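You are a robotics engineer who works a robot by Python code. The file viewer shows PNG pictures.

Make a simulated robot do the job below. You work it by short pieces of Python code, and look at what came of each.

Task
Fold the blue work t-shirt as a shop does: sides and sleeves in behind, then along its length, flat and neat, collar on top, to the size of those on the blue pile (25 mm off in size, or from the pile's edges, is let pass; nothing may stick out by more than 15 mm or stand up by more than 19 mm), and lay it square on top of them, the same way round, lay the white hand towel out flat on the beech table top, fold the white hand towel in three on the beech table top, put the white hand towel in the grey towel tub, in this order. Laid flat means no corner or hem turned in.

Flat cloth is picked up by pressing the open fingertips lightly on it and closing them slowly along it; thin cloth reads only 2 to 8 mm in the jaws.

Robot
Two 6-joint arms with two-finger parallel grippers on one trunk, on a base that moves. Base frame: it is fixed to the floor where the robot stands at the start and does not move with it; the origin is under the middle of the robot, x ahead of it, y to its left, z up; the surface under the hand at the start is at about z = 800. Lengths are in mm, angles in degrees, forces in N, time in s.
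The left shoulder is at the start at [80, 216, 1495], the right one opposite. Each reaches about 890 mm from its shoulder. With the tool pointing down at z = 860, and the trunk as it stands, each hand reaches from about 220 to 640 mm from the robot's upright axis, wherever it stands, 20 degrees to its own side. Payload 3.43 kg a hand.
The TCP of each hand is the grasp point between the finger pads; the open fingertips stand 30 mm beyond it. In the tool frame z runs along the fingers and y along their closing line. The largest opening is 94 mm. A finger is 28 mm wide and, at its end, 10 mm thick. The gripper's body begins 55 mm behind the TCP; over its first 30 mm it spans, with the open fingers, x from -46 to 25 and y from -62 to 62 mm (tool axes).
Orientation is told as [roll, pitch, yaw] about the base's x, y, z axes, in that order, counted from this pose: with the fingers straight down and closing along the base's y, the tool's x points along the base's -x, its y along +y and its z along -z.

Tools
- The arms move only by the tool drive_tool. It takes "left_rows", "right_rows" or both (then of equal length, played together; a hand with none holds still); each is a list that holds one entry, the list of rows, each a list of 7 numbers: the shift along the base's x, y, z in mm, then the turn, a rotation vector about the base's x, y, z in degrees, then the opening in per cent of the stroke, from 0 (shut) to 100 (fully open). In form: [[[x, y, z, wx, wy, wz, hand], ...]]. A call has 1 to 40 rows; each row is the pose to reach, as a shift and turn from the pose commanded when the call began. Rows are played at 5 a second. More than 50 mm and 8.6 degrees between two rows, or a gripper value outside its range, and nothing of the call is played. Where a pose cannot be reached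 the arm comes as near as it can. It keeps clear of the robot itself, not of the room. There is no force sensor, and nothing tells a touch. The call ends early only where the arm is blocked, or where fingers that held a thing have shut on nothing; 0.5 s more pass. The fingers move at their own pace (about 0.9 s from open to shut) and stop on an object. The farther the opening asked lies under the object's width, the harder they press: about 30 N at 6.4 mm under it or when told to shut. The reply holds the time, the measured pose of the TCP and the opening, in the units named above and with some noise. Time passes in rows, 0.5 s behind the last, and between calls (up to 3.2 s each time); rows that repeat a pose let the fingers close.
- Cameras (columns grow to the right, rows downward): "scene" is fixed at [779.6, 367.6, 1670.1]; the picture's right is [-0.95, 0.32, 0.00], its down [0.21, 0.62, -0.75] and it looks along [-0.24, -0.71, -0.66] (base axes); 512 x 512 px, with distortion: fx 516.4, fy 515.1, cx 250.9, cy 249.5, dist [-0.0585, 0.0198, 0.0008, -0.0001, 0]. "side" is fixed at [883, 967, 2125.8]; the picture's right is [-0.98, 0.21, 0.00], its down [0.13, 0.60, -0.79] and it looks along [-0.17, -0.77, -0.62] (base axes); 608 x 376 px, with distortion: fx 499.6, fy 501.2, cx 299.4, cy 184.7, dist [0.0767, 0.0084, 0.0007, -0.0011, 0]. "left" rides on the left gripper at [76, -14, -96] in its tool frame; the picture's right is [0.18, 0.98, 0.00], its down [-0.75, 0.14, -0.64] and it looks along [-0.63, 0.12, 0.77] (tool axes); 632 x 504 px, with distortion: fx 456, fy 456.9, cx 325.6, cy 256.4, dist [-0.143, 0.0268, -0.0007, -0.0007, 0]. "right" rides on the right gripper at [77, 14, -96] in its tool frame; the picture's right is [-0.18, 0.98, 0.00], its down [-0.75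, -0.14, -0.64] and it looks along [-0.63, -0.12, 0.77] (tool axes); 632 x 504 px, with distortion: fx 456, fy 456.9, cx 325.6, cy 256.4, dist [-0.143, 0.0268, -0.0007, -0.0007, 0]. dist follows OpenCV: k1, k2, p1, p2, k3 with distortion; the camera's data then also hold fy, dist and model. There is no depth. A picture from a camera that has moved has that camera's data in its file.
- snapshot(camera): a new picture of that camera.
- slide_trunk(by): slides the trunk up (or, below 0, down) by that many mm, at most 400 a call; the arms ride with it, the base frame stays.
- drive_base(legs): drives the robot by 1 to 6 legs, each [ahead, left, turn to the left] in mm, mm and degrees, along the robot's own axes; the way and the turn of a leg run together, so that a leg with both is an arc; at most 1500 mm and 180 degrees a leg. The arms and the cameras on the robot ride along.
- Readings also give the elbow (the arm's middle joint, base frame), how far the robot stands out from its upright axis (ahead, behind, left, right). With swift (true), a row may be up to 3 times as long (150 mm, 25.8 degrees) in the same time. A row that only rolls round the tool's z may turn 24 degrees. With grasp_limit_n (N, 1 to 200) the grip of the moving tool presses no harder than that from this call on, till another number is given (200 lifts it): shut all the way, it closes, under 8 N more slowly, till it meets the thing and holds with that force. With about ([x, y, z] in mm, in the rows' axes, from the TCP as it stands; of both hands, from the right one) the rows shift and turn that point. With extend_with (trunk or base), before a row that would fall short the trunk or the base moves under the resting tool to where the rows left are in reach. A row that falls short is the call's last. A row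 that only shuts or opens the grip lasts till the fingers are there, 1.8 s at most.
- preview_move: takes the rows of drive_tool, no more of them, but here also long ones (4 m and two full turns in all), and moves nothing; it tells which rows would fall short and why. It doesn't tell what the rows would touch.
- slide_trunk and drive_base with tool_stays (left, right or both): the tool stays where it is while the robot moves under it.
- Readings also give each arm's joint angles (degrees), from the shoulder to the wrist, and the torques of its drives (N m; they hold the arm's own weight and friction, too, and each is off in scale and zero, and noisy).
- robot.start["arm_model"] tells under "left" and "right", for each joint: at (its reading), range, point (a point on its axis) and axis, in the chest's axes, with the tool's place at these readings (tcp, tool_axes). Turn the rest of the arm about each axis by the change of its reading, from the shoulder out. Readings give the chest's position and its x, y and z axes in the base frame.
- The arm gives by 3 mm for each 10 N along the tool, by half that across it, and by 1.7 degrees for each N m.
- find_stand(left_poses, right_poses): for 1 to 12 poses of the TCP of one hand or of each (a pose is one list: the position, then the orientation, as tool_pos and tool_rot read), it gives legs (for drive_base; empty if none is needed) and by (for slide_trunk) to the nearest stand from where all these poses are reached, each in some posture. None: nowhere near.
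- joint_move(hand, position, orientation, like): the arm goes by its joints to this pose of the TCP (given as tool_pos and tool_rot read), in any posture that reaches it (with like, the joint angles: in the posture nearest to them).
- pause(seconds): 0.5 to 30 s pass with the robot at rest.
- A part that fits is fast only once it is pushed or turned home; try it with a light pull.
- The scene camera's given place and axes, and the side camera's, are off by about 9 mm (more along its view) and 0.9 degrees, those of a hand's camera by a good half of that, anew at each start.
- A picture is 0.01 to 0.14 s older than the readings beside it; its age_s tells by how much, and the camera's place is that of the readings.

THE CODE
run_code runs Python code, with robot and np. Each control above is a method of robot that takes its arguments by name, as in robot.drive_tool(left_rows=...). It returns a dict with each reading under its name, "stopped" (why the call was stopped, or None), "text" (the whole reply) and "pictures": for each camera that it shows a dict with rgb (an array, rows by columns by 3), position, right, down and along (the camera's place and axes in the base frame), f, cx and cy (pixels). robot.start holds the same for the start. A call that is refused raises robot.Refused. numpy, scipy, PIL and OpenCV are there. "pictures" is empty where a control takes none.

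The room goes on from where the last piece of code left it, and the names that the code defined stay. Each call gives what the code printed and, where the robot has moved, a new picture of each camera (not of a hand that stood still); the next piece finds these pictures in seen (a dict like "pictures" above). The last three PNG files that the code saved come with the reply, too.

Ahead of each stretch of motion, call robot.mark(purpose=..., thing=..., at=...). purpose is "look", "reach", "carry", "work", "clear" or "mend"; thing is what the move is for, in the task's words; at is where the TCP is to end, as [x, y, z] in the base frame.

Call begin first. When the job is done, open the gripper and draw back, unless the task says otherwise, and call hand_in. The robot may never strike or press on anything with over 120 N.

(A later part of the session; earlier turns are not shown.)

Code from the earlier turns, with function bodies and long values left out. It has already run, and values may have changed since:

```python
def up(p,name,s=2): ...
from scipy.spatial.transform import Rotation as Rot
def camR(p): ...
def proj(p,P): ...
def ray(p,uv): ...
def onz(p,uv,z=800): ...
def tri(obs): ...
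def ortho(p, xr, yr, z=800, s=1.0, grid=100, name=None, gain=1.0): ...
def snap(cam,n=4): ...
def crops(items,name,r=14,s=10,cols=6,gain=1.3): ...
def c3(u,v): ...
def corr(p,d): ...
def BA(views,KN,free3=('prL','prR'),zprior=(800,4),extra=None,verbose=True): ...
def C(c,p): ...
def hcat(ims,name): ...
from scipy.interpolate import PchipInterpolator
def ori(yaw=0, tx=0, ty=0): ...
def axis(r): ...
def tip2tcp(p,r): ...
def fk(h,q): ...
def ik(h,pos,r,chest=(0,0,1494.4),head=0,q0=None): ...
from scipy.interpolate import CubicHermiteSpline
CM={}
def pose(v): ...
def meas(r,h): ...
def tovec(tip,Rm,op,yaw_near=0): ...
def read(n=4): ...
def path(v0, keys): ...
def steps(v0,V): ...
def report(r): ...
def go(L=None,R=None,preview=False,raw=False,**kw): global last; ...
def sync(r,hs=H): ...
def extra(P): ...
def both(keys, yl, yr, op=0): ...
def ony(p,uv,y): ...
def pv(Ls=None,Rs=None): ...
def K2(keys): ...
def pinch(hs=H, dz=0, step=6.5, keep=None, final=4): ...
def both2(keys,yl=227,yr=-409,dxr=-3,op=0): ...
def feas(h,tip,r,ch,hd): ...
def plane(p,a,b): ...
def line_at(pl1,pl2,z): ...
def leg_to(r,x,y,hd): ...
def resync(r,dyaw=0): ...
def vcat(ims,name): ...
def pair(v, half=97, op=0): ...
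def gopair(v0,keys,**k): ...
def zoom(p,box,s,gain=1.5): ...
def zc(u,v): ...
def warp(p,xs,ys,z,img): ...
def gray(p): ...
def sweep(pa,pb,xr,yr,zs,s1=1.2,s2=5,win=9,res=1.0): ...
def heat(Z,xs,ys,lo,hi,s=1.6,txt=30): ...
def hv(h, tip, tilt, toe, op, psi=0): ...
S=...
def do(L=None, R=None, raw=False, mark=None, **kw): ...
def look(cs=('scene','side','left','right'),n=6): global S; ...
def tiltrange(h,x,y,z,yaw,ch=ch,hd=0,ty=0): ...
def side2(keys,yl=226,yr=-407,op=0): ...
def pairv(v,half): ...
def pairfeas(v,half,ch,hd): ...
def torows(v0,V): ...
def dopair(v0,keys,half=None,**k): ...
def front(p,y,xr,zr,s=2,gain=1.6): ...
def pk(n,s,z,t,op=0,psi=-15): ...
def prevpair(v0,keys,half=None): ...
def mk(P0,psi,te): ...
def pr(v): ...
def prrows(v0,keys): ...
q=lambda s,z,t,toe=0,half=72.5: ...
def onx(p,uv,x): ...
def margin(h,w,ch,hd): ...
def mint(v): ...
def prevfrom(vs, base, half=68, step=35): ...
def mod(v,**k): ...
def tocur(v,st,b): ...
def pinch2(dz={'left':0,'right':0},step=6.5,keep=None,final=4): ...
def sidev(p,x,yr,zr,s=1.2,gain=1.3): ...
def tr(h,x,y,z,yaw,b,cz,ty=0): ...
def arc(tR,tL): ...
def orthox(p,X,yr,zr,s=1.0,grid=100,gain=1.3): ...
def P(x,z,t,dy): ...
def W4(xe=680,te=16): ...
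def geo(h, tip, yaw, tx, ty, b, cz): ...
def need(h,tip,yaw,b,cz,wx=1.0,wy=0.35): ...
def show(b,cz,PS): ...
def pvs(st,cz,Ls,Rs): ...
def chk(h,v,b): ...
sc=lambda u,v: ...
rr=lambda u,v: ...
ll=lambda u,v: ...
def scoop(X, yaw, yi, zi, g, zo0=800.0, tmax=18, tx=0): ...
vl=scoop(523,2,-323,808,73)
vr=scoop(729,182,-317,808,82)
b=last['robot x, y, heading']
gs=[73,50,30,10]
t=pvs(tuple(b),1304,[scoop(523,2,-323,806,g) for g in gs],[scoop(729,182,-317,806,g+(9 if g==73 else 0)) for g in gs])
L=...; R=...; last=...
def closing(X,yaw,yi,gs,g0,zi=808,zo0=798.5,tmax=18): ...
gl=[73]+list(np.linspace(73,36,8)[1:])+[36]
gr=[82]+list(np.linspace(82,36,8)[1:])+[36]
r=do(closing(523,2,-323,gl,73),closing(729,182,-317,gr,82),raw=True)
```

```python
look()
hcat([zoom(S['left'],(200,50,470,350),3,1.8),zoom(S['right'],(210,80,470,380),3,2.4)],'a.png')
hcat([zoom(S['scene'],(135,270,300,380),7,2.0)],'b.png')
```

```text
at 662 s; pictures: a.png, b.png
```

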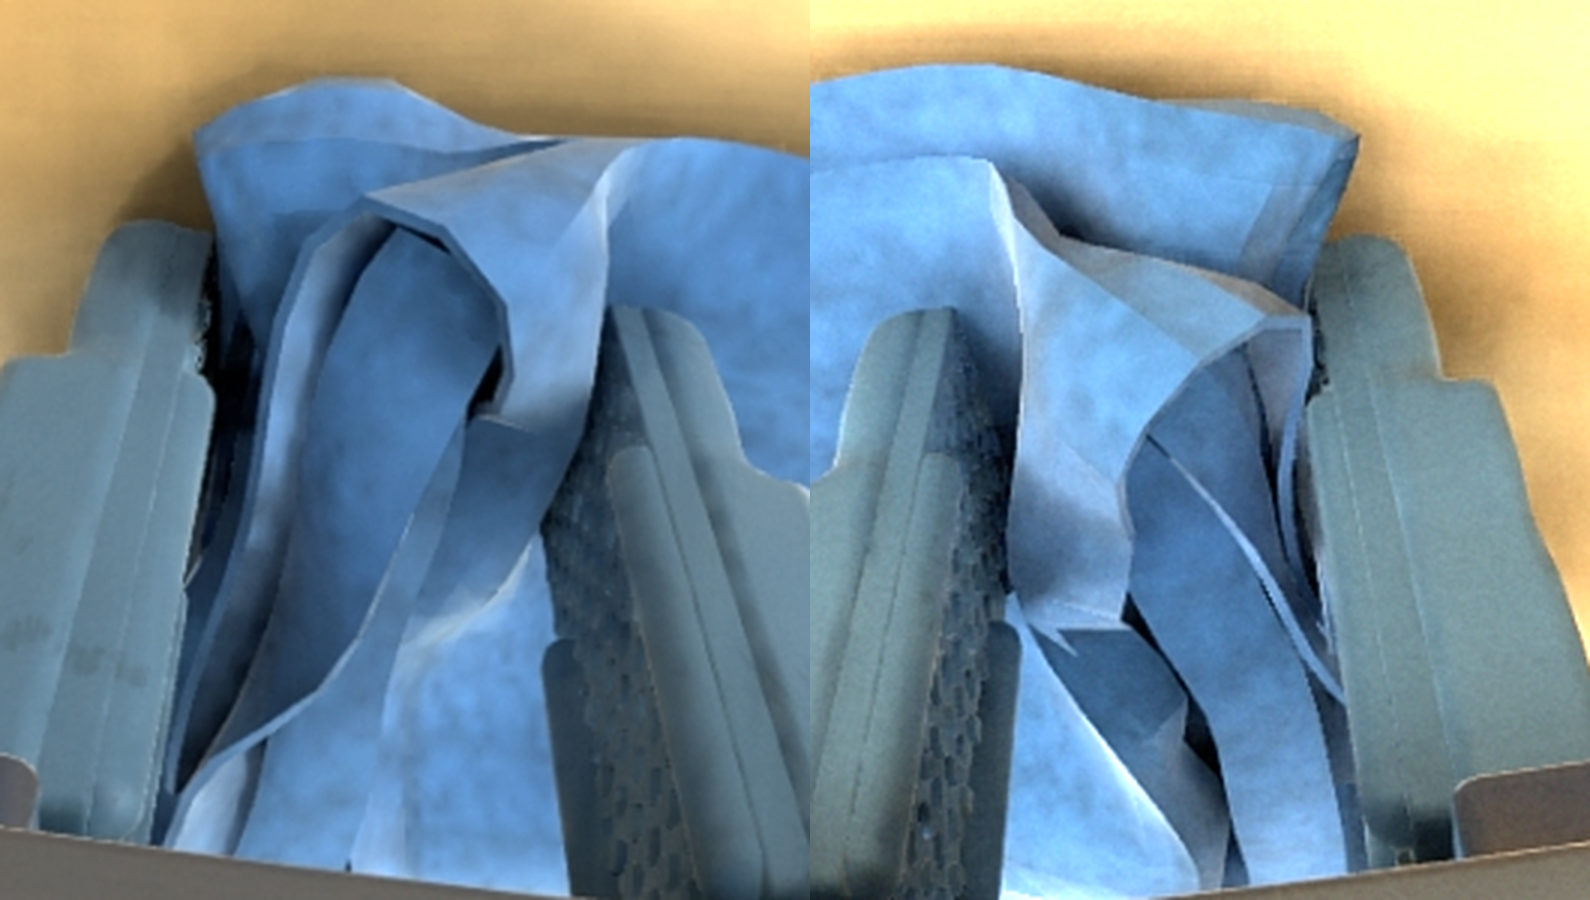

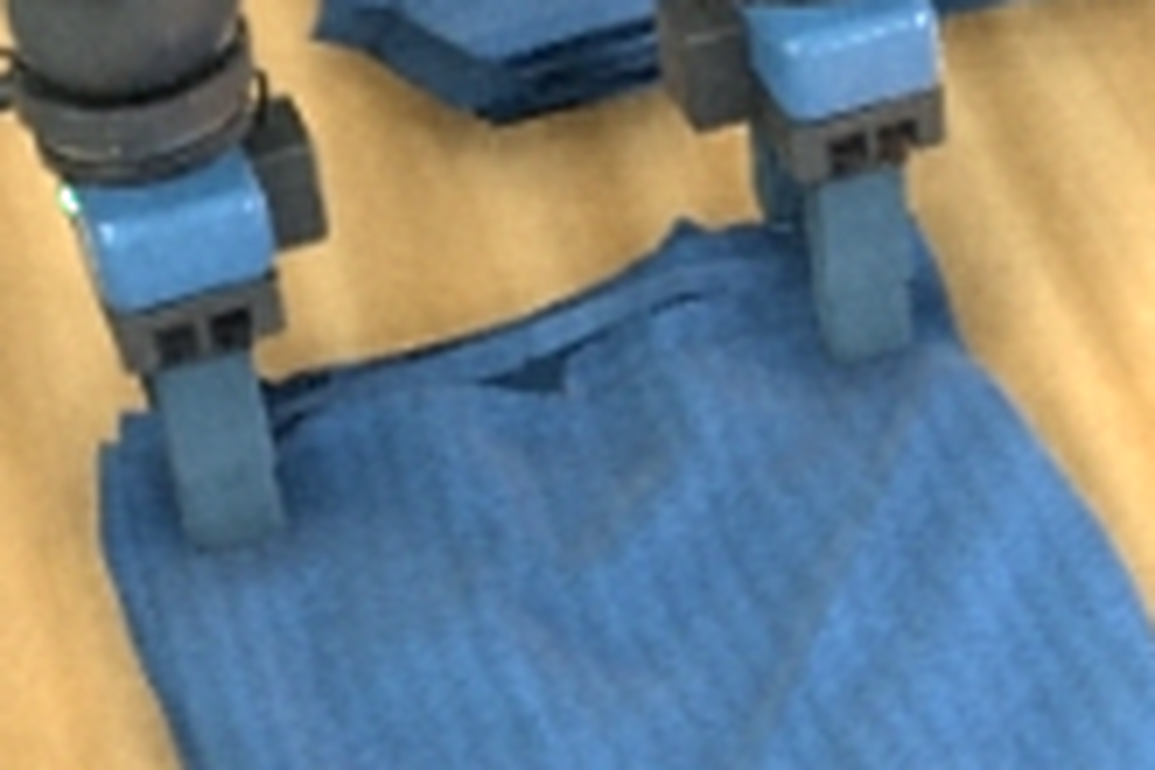

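```python
g2=[30,24,18,12,0,0,0]
r=do(closing(523,2,-322,g2,36,zi=808.5,zo0=799),closing(729,182,-316,g2,36,zi=808.5,zo0=799),raw=True)
look()
hcat([zoom(S['left'],(200,30,470,330),3,1.8),zoom(S['right'],(190,50,450,350),3,2.4)],'a.png')
hcat([zoom(S['scene'],(135,270,300,380),7,2.0)],'b.png')
```

```text
rows 7 {'left': array([3. , 2.7]), 'right': array([3. , 2.7])}
every row is in reach
t 664.2 stopped None chest [-4.5, -552.0, 1304.8] base [-3.4, -549.6, 36.0]
left is [ 523.5 -328.1  811.1    1.9    0.2   18.4   12.1] err [ 0.5 -1.8  4.  -0.1  0.2  0.4] 
   q [-42.9, 43.2, 0.0, 47.6, -18.3, -92.8, 8.4] tq [-0.47, 19.58, 1.13, 4.31, -0.23, -0.12, 0.12]
right is [ 728.3 -320.5  810.1  181.9    0.3   18.4    9.5] err [-0.7 -0.2  3.  -0.1  0.3  0.4] 
   q [8.1, 48.8, 0.0, 36.7, 16.5, -77.1, -156.7] tq [-1.62, 24.9, 0.14, 4.41, 0.26, 0.18, -0.05]
at 664 s; pictures: scene, right, left, side, a.png, b.png
```

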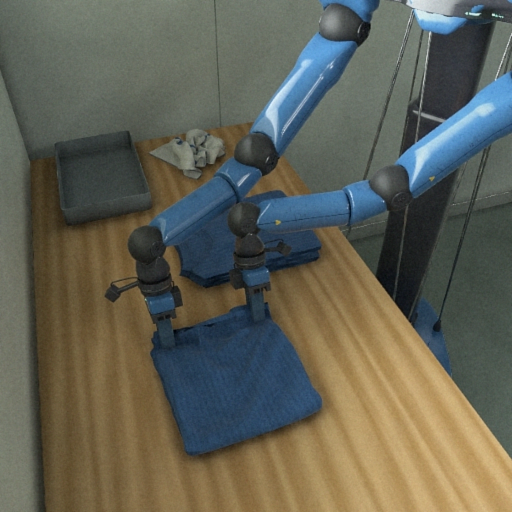

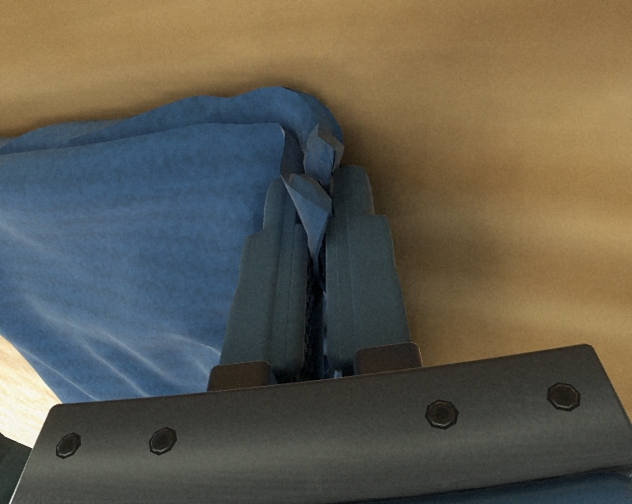

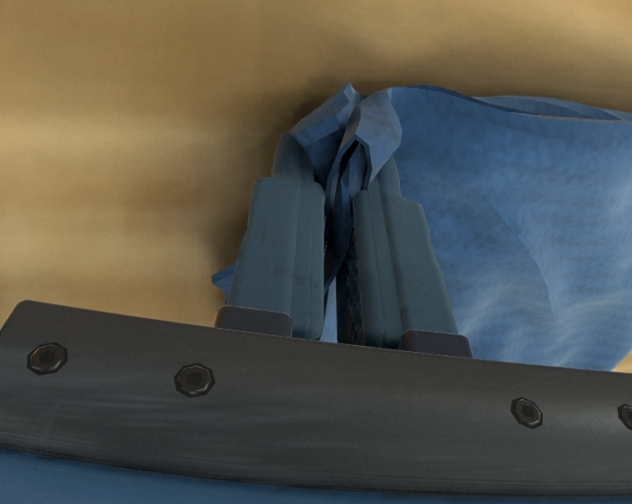

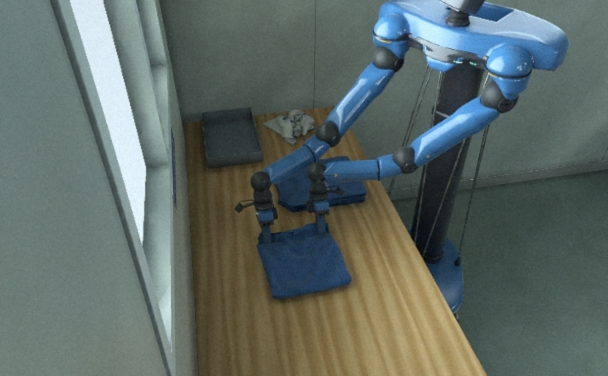

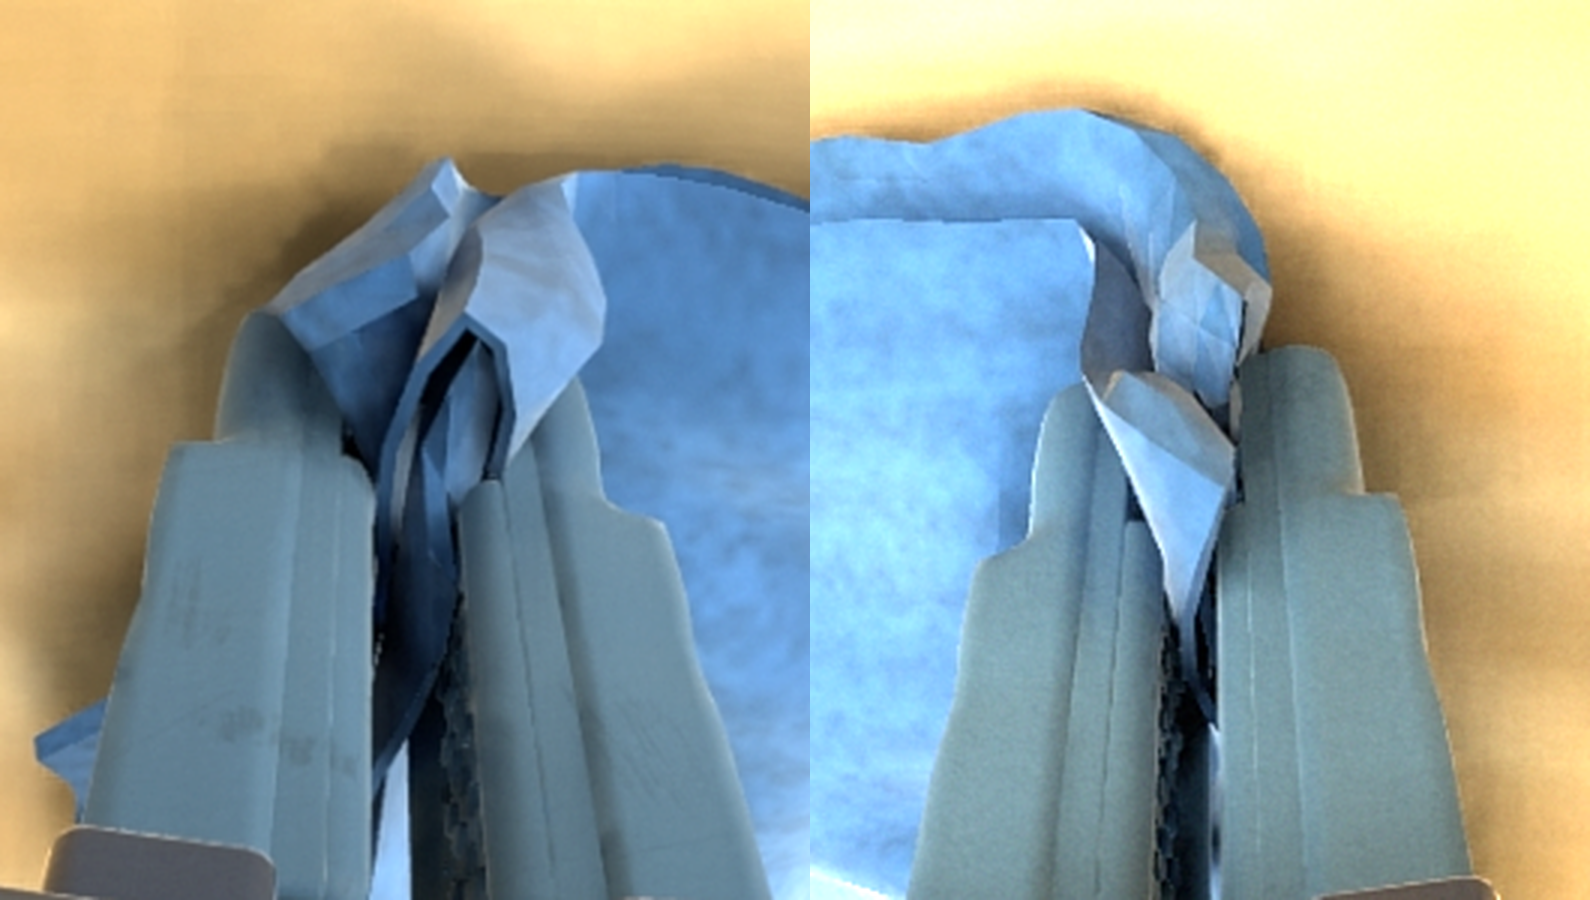

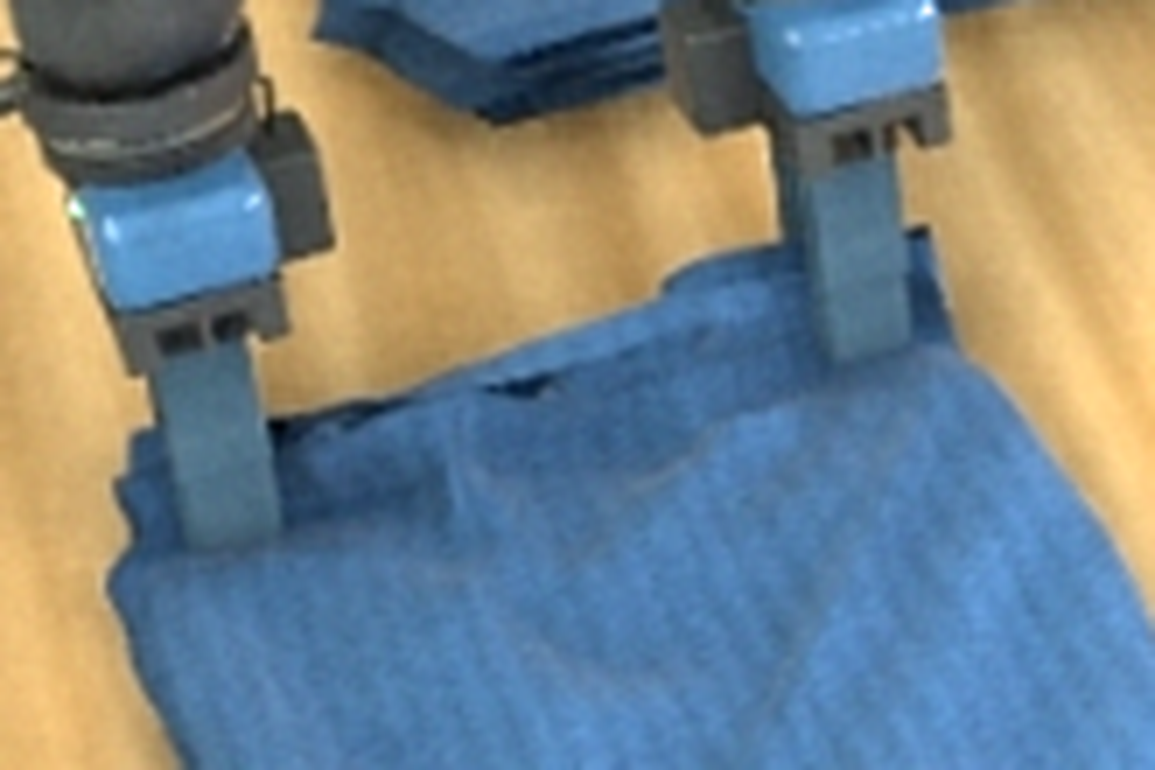

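```python
L=[(6,np.array([522,-300,910,2,4,20,0.]))]
R=[(6,np.array([729,-293,910,182,4,24,0.]))]
r=do(L,R,mark=('carry','blue work t-shirt (folded, to the blue pile)',[575,-606,875]))
look()
hcat([zoom(S['left'],(150,0,520,330),2,1.8),zoom(S['right'],(140,0,500,330),2,2.2)],'a.png')
hcat([zoom(S['scene'],(135,250,335,470),5,2.0)],'b.png')
```

```text
rows 6 {'left': array([25.4,  1.1]), 'right': array([25.2,  1.7])}
every row is in reach
t 665.8 stopped None chest [-2.5, -550.6, 1304.8] base [-3.5, -549.6, 36.0]
left is [ 522.7 -299.3  909.5    2.1    3.9   20.2   11.1] err [ 0.7  0.7 -0.5  0.1 -0.1  0.2] 
   q [-41.1, 40.5, 0.0, 70.0, -21.5, -107.2, 0.2] tq [-2.12, 23.61, 1.04, 6.44, -0.53, -0.11, 0.18]
right is [ 729.2 -292.5  909.3  182.     3.5   24.1    9. ] err [ 0.2  0.5 -0.7 -0.  -0.5  0.1] 
   q [7.1, 45.6, 0.0, 59.4, 19.1, -89.7, -150.6] tq [0.32, 29.16, 0.41, 5.97, 0.47, 0.52, -0.14]
at 666 s; pictures: scene, right, left, side, a.png, b.png
```

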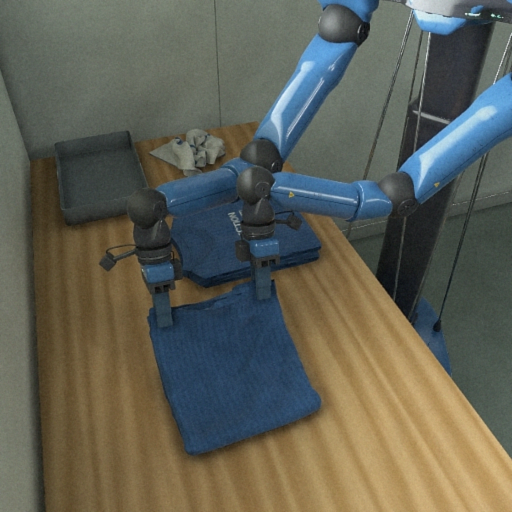

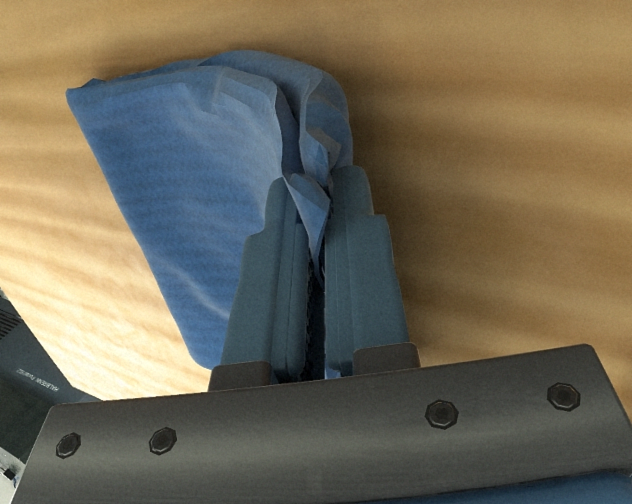

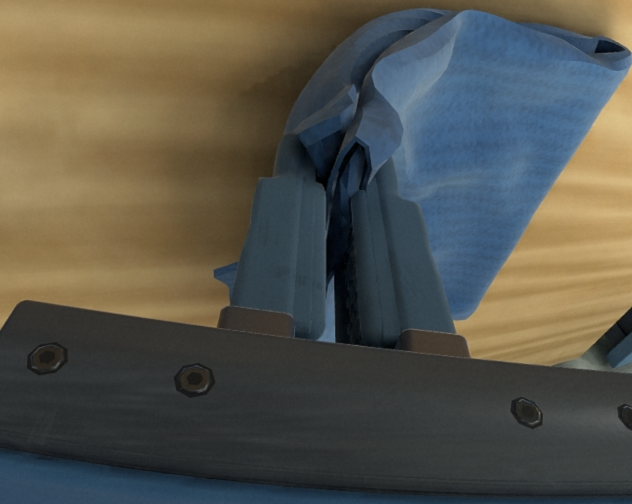

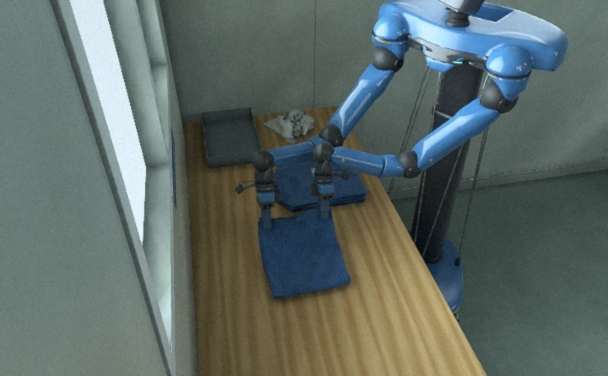

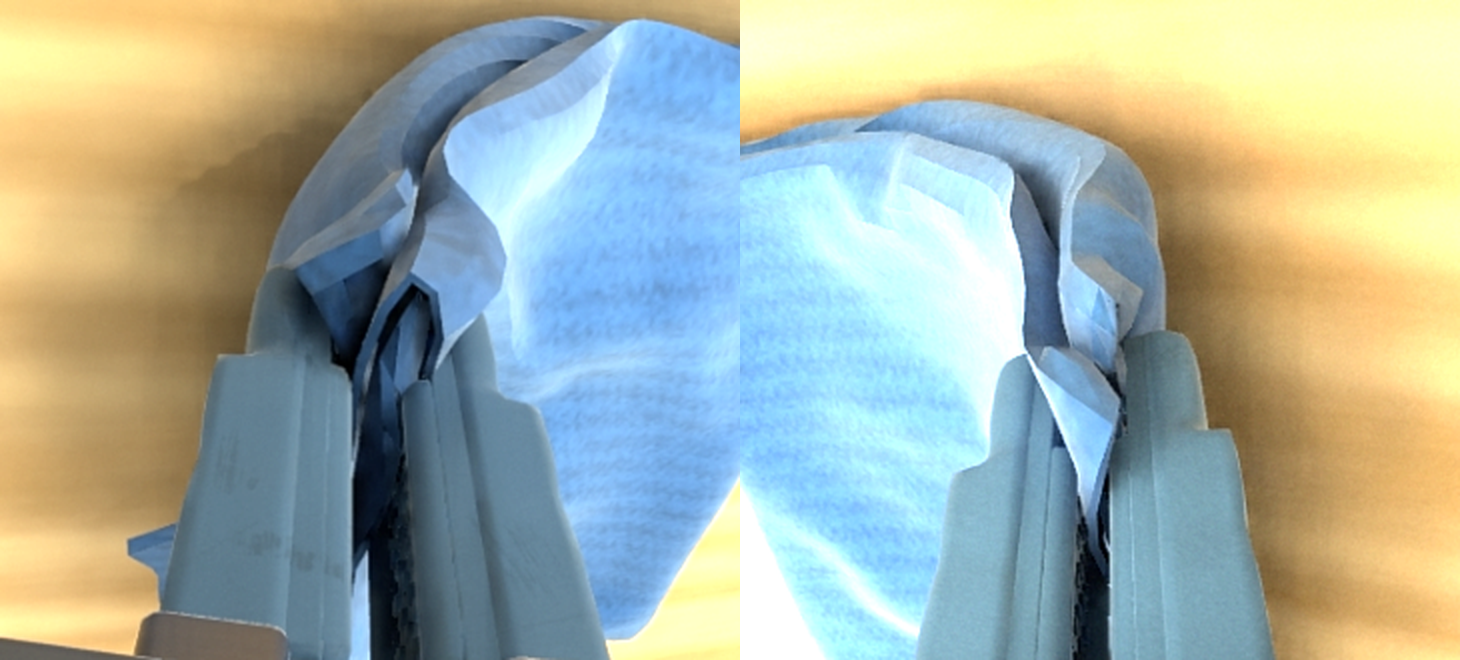

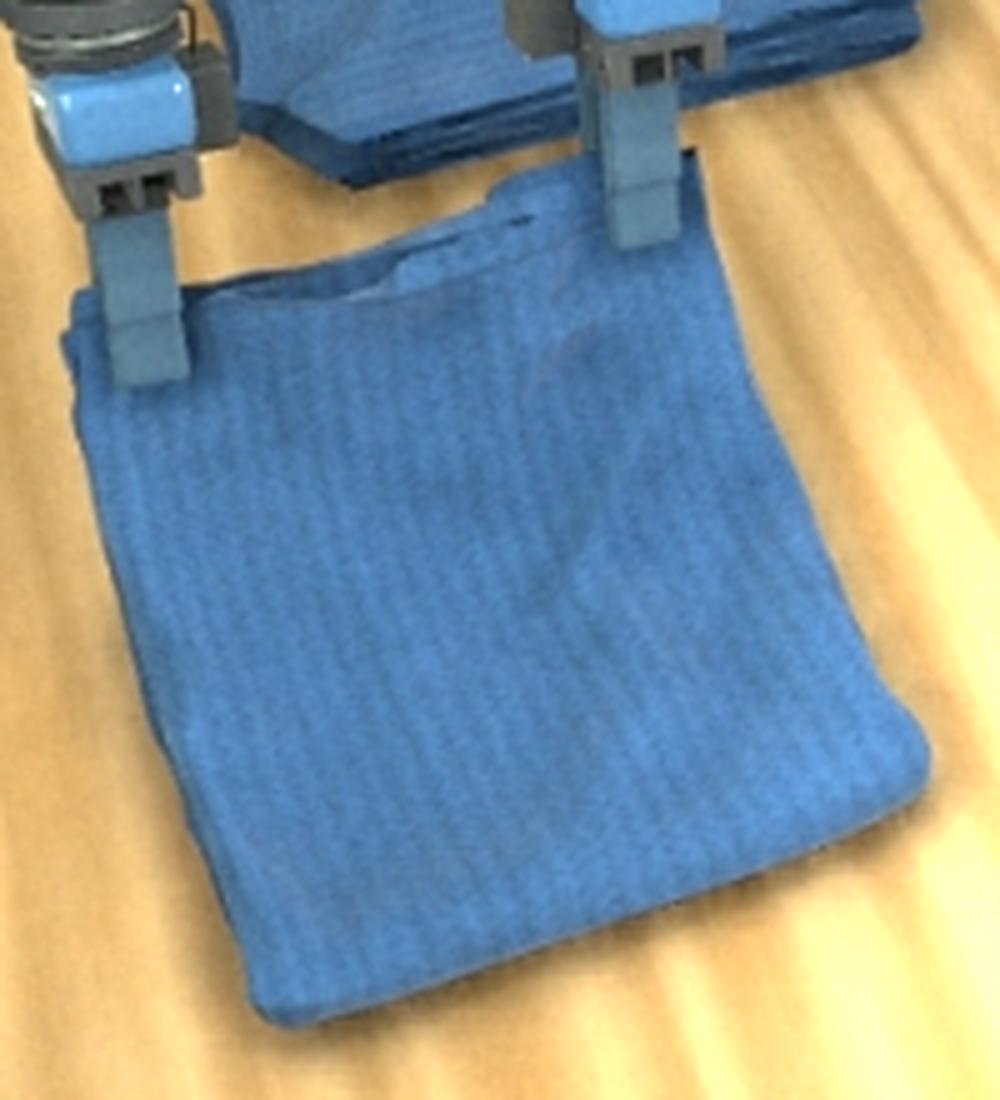

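```python
HP=103.6
def pk(X,Y,Z,ps,t,exl=(0,0),exr=(0,0),op=0):
    l,rr_=pairv([X,Y,Z,ps,t,0,op],HP)
    return mod(l,dtx=exl[0],dty=exl[1]),mod(rr_,dtx=exr[0],dty=exr[1])
def pathpair(v0,keys,ex0):
    # keys: (row,[x,y,z,psi,tilt, exl_x,exl_y,exr_x,exr_y])
    t=np.array([0]+[k[0] for k in keys],float); V=np.array([list(v0)+list(ex0)]+[k[1] for k in keys],float)
    dv=PchipInterpolator(t,V).derivative()(t) if len(t)>2 else np.zeros_like(V); dv[0]=0; dv[-1]=0
    W=CubicHermiteSpline(t,V,dv)(np.arange(1,int(t[-1])+1))
    PP=[pk(*w[:5],exl=w[5:7],exr=w[7:9]) for w in W]
    return [p[0] for p in PP],[p[1] for p in PP]
keys=[(4,[618,-278,1100,0,28,10,-6,8,2]),(11,[525,-252,1142,-26,38,8,-4,2,0]),(18,[425,-238,1142,-54,46,0,0,0,0])]
Ls,Rs=pathpair([625.5,-296.5,1040,2,22],keys,[4.8,-2,4.8,2])
print(pvs(tuple(last['robot x, y, heading']),1435,Ls,Rs))
```

```text
every row is in reach
at 666 s; pictures: scene, side
```

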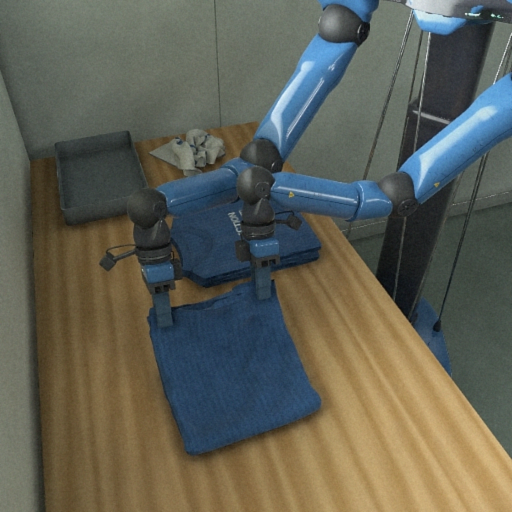

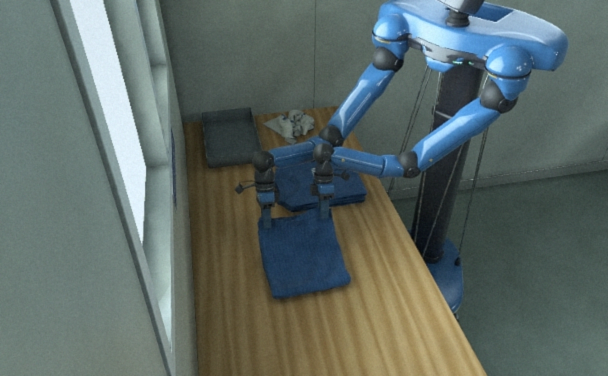

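```python
r=robot.slide_trunk(by=130); last=r; resync(r,0)
r=do(Ls,Rs,raw=True)
if r is not None:
    robot.pause(seconds=1); look()
    hcat([zoom(S['scene'],(200,120,450,420),3,1.6),zoom(S['side'],(290,110,440,290),5,1.6)],'a.png')
```

```text
{'left': array([ 522.8, -300.2, 1038.1,    2.1,    3.9,   20.1,    0. ]), 'right': array([ 728.9, -292.6, 1037.9,  182. ,    3.6,   24. ,    0. ])}
rows 18 {'left': array([21.3,  5.1]), 'right': array([26.9,  5.4])}
every row is in reach
t 672.7 stopped None chest [-2.3, -550.4, 1433.8] base [-3.4, -549.6, 36.0]
left is [ 363.9 -153.9 1142.9  -53.8   37.    26.8   10.7] err [-0.2  0.3  0.9  0.2 -0.2 -0.2] 
   q [-21.3, 6.6, 0.0, 135.8, -15.2, -98.3, -76.8] tq [-1.16, 12.41, 1.04, 6.08, -0.26, 0.82, -0.06]
right is [ 485.9 -321.9 1142.8  126.3   37.3   26.7    8.5] err [ 0.  -0.   0.8  0.3  0.1 -0.3] 
   q [-22.3, 6.8, 0.0, 135.4, -16.2, -98.2, -76.9] tq [-0.1, 13.01, 0.36, 5.19, -0.43, 0.79, -0.04]
at 674 s; pictures: scene, right, left, side, a.png
```

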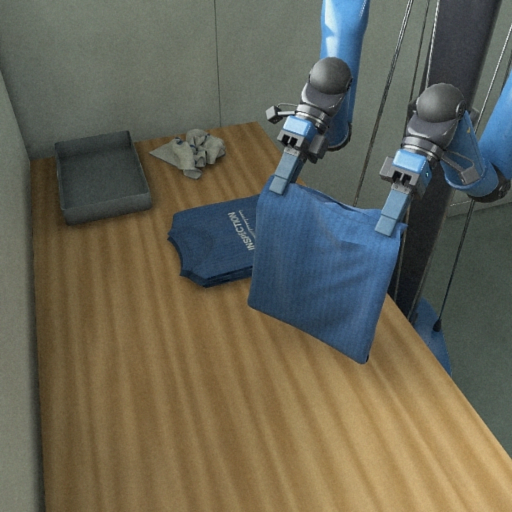

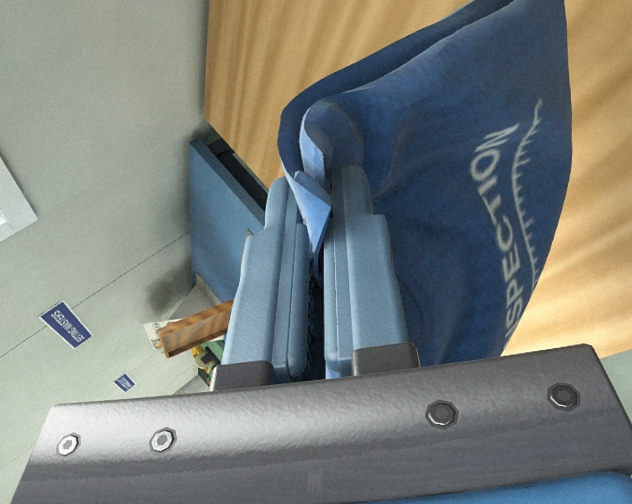

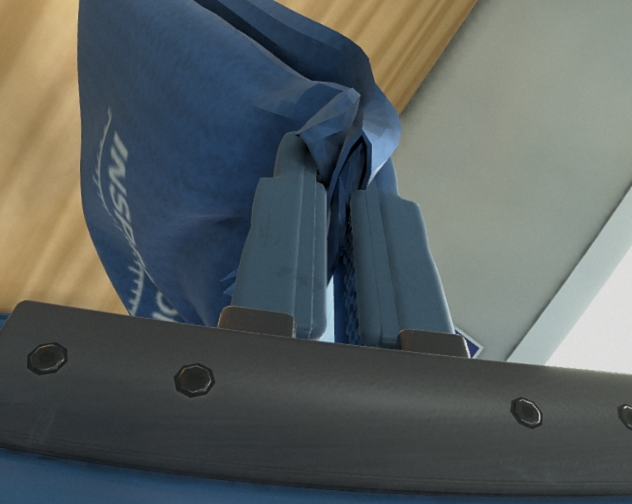

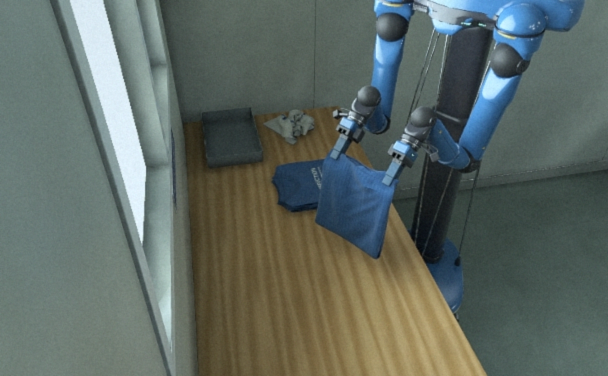

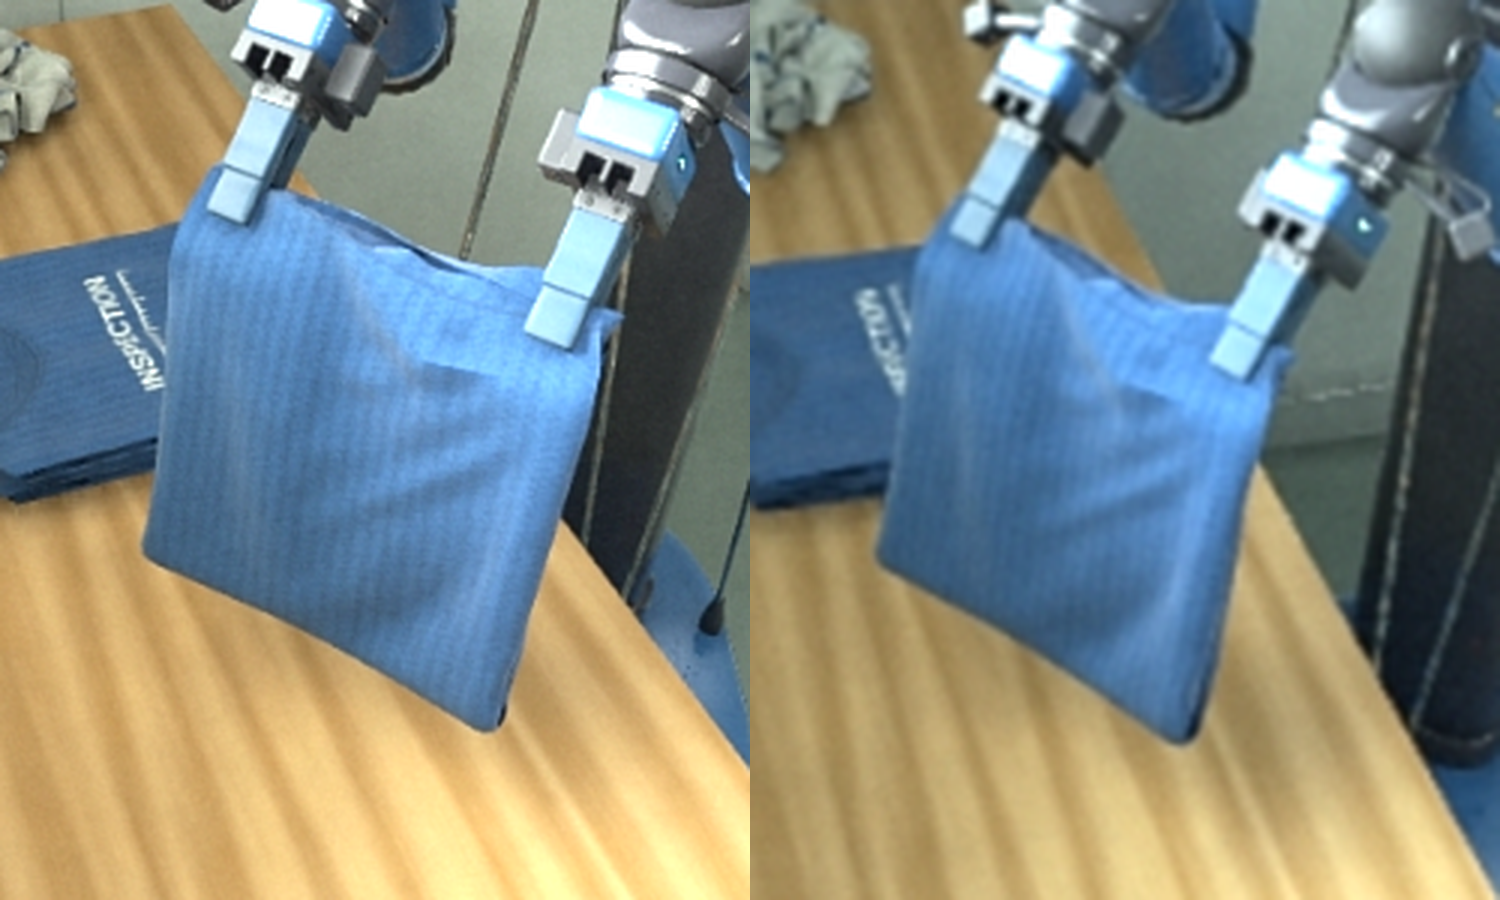

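```python
A1=tri([(S['scene'],(200+148/3,120+555/3)),(S['side'],(290+(882-750)/5,110+562/5))]); A2=tri([(S['scene'],(200+491/3,120+729/3)),(S['side'],(290+(1187-750)/5,110+741/5))])
print(A1,A2)
c=(CM['left'][:3]+CM['right'][:3])/2; Rz=Rot.from_euler('z',-36,degrees=True)
print('rel (fwd,left,up)',Rz.apply(A1[0]-c).round(1),Rz.apply(A2[0]-c).round(1))
```

```text
(array([ 542.4, -320.1,  866.7]), [array([ 0.2, -0.1]), array([-0.1,  0. ])]) (array([387.7, -97.3, 876.7]), [array([ 0.4, -0.6]), array([-0.3,  0.3])])
rel (fwd,left,up) [  46.7 -135.4 -275.3] [  52.5  135.7 -265.3]
at 674 s; pictures: none, as the robot has not moved
```

```python
h0=last['robot x, y, heading'][2]
lg=leg_to(last,-288,-634,2); print(lg)
r=robot.drive_base(legs=[lg]); print(r['stopped']); r=robot.pause(seconds=2.5); last=r; resync(r,r['robot x, y, heading'][2]-h0); report(r)
look()
hcat([zoom(S['scene'],(160,20,420,320),3,1.6),zoom(S['side'],(265,50,425,230),5,1.6)],'a.png')
```

```text
[-300.96908228790073, 13.045497038739883, -34.0]
None
{'left': array([ 237.7, -510.7, 1142.9,  -87.7,   45.8,    1.6,    0. ]), 'right': array([ 245.3, -718.7, 1143.2,   92.2,   46.1,    1.3,    0. ])}
t 679.3 stopped None chest [-287.8, -636.0, 1433.8] base [-284.8, -634.3, 2.3]
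left is [ 237.7 -510.7 1142.9  -87.7   45.8    1.6   10.4] err [0. 0. 0. 0. 0. 0.] 
   q [-21.2, 6.6, 0.0, 135.8, -15.2, -98.3, -76.8] tq [-1.56, 12.97, 1.14, 5.91, -0.32, 0.78, -0.01]
right is [ 245.3 -718.7 1143.2   92.2   46.1    1.3    8.3] err [0. 0. 0. 0. 0. 0.] 
   q [-22.3, 6.7, 0.0, 135.4, -16.3, -98.0, -76.7] tq [-0.13, 13.42, 0.37, 4.71, -0.55, 0.81, 0.0]
at 679 s; pictures: scene, right, left, side, a.png
```

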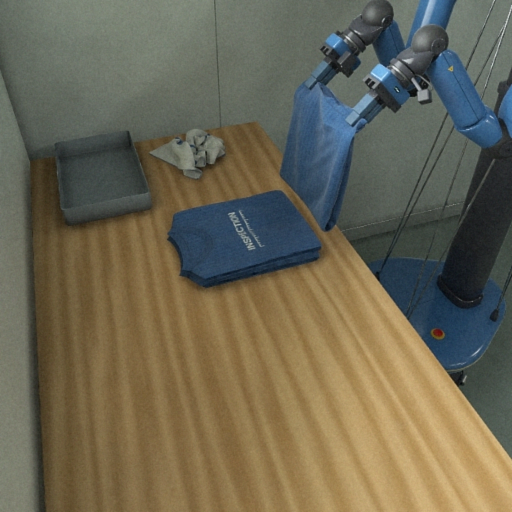

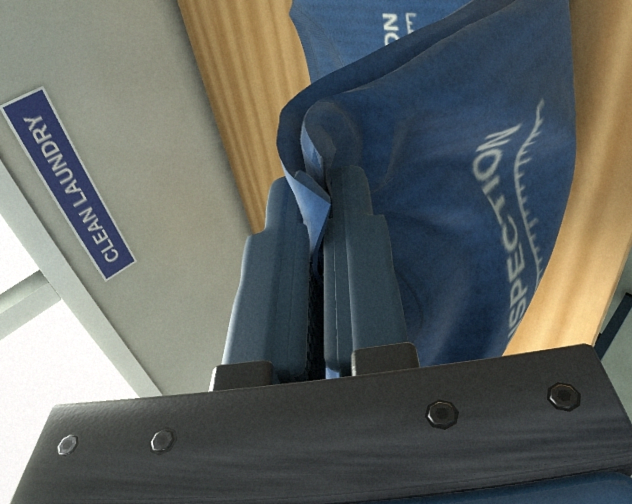

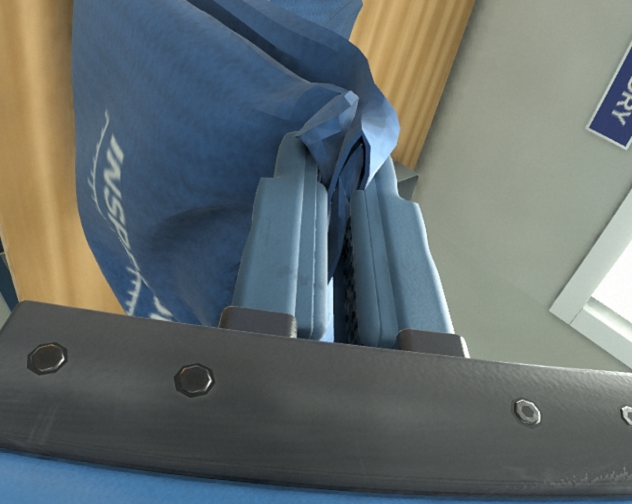

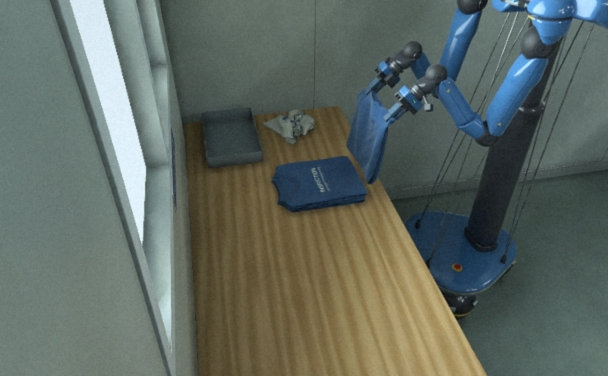

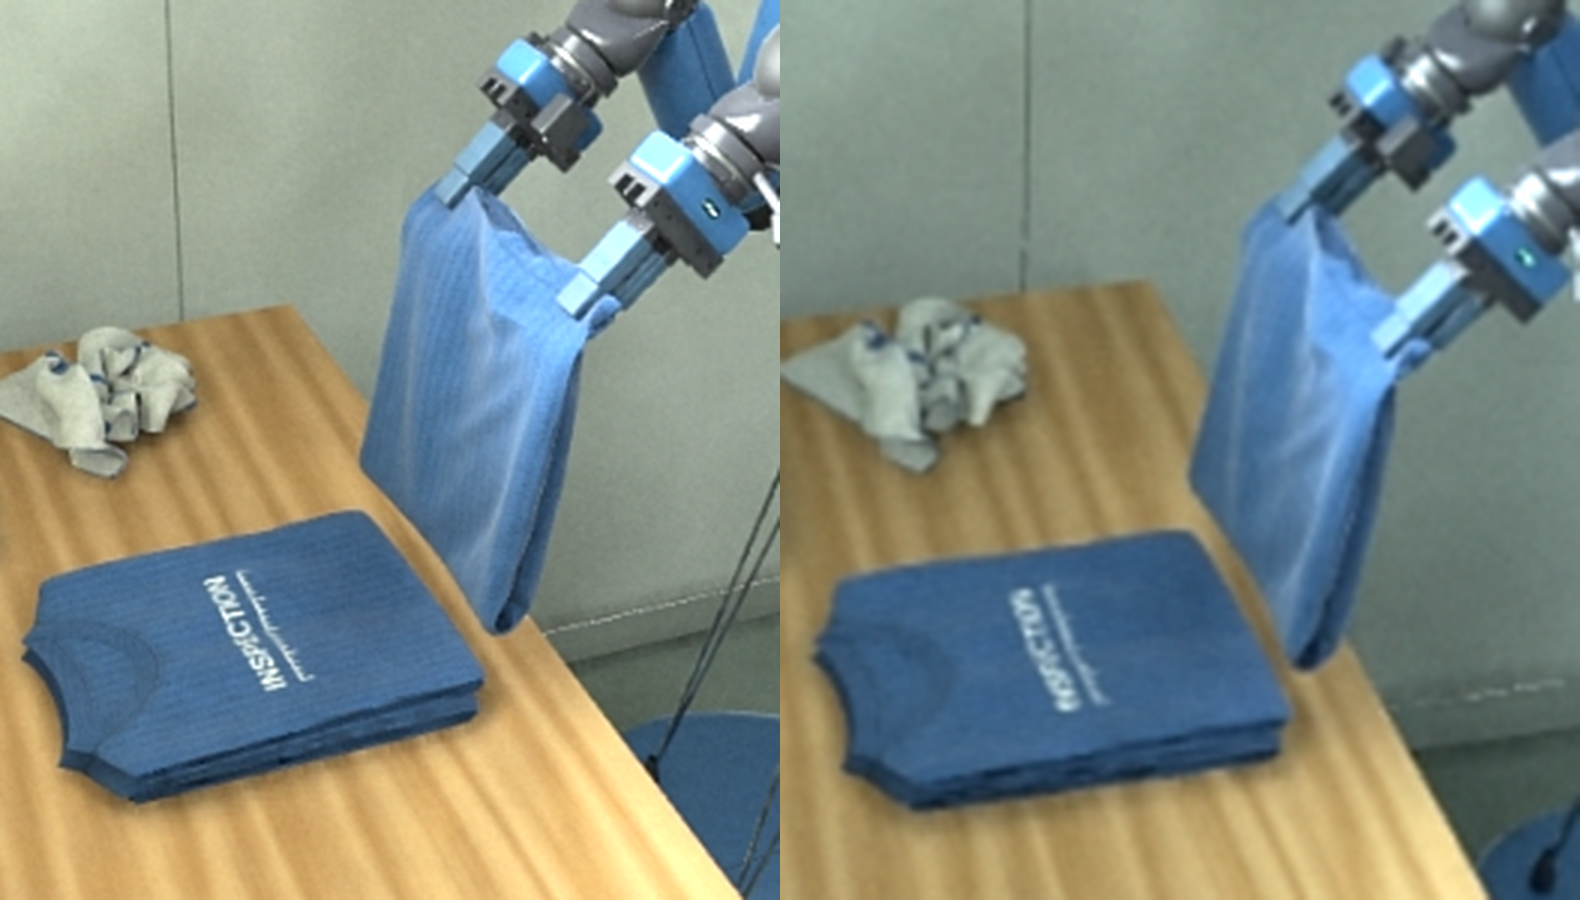

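```python
s_=lambda u,v:(160+u/3,20+v/3); d_=lambda u,v:(265+(u-780)/5,50+v/5)
for nm,a,b in [('nose R',(361,467),(1189,480)),('nose L',(499,634),(1305,669)),('pile near R',(360,511),(1190,533)),('pile near L',(484,682),(1291,712)),('pile far R',(42,580),(838,582)),('pile far L',(136,778),(912,780)),('neck R',(24,640),(815,642)),('neck L',(68,748),(850,755))]:
    X,e=tri([(S['scene'],s_(*a)),(S['side'],d_(*b))]); print(nm,X.round(1),e,'at 838:',onz(S['scene'],s_(*a),838)[0].round(1))
hcat([ortho(S['scene'],(260,690),(-790,-420),z=838,s=2,grid=50,gain=1.6),ortho(S['side'],(260,690),(-790,-420),z=838,s=2,grid=50,gain=1.6)],'a.png')
SP=dict(S)
```

```text
nose R [ 302.7 -745.4  881.6] [array([-0.1, -0.1]), array([0. , 0.1])] at 838: [ 276.9 -806.1  838. ]
nose L [ 283.6 -483.2  874.4] [array([-0., -0.]), array([-0., -0.])] at 838: [ 261.2 -522.3  838. ]
pile near R [ 290.4 -770.9  808.3] [array([0.1, 0.8]), array([-0.1, -0.5])] at 838: [ 306.1 -735.4  838. ]
pile near L [ 293.5 -480.3  830.6] [array([ 0.3, -1.1]), array([-0.3,  0.7])] at 838: [ 300.5 -469.   838. ]
pile far R [ 609.1 -786.3  793.1] [array([0.1, 0.7]), array([-0.1, -0.5])] at 838: [ 617.4 -730.5  838. ]
pile far L [ 614.9 -414.2  879.4] [array([-0.5,  0.2]), array([ 0.3, -0.1])] at 838: [ 605.  -455.7  838. ]
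neck R [ 634.9 -773.1  738.3] [array([0.3, 0.2]), array([-0.2, -0.2])] at 838: [ 651.2 -651.9  838. ]
neck L [ 633.9 -594.5  755. ] [array([-0.1,  0. ]), array([ 0., -0.])] at 838: [ 647.2 -506.7  838. ]
at 679 s; pictures: a.png
```

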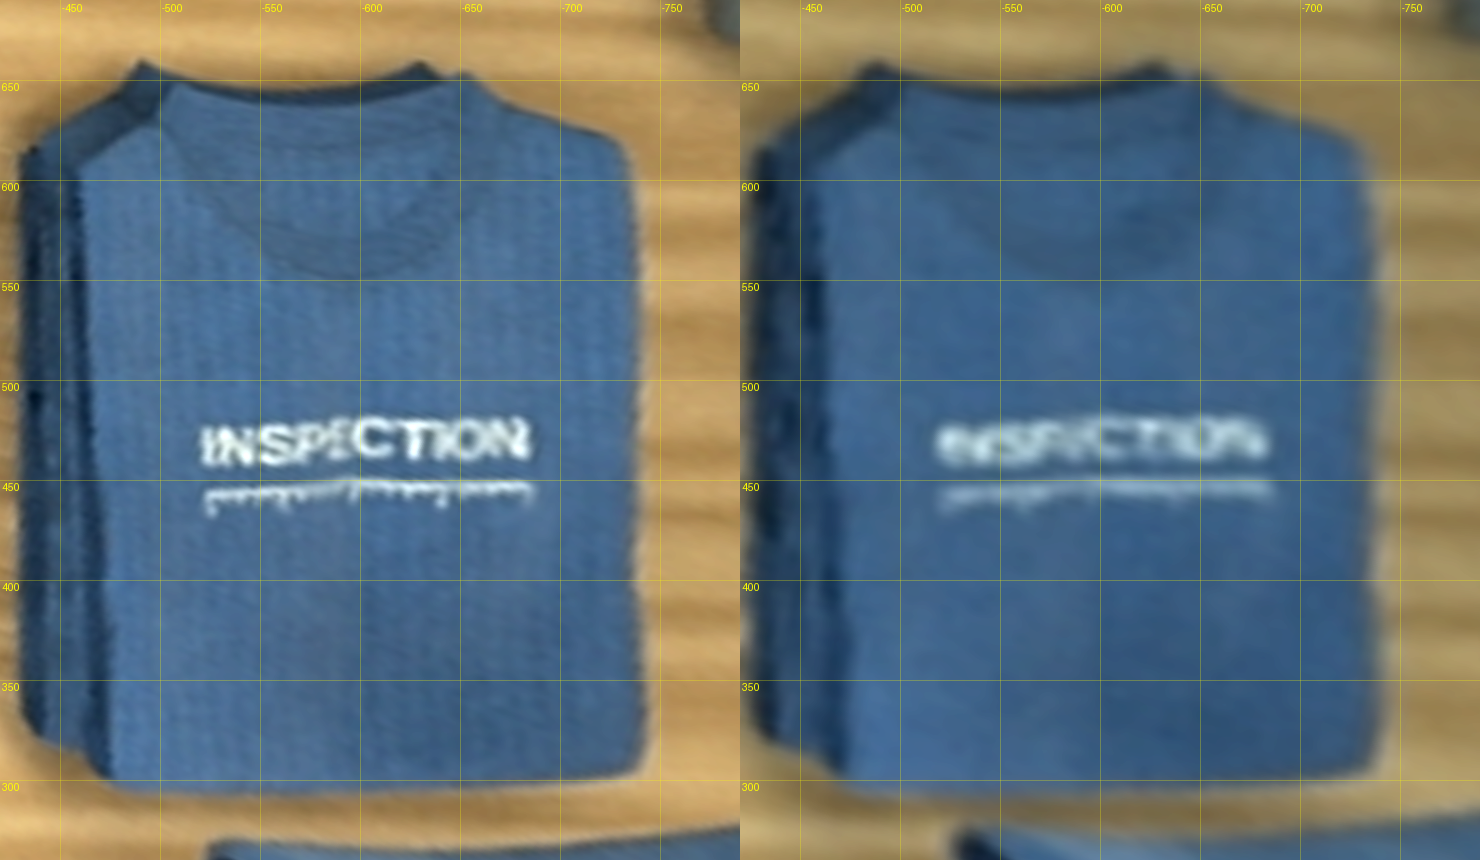

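```python
HP=104.0
keys=[(4,[238,-614,1101,-88,44,0,0,0,0]),(9,[305,-612,1072,-88,38,0,0,0,0]),(14,[388,-610,1005,-88,31,0,0,0,0]),(19,[455,-608,942,-88,27,0,0,0,0])]
Ls,Rs=pathpair([241.5,-614.7,1143,-87.9,46],keys,[0,0,0,0])
r=do(Ls,Rs,raw=True)
if r is not None:
    look()
    hcat([zoom(S['scene'],(160,80,380,320),4,1.6),zoom(S['side'],(265,90,405,230),6,1.6)],'a.png')
```

```text
rows 19 {'left': array([24.6,  1.5]), 'right': array([24.6,  1.5])}
every row is in reach
t 683.6 stopped None chest [-288.0, -636.0, 1433.8] base [-284.8, -634.3, 2.3]
left is [ 451.3 -504.3  941.7  -88.    27.1    1.    10.2] err [-0.1 -0.2 -0.3 -0.   0.1  0.1] 
   q [-11.2, 37.0, 0.0, 56.8, -5.6, -67.2, -77.9] tq [-1.58, 24.04, 1.11, 7.29, -0.25, 0.48, 0.11]
right is [ 458.3 -711.9  942.3   92.2   27.     1.1    8.3] err [-0.3  0.   0.3  0.2 -0.   0.2] 
   q [-11.4, 37.2, 0.0, 56.7, -5.4, -67.4, -77.8] tq [0.23, 26.62, 0.31, 6.15, -0.2, 0.33, -0.07]
at 684 s; pictures: scene, right, left, side, a.png
```

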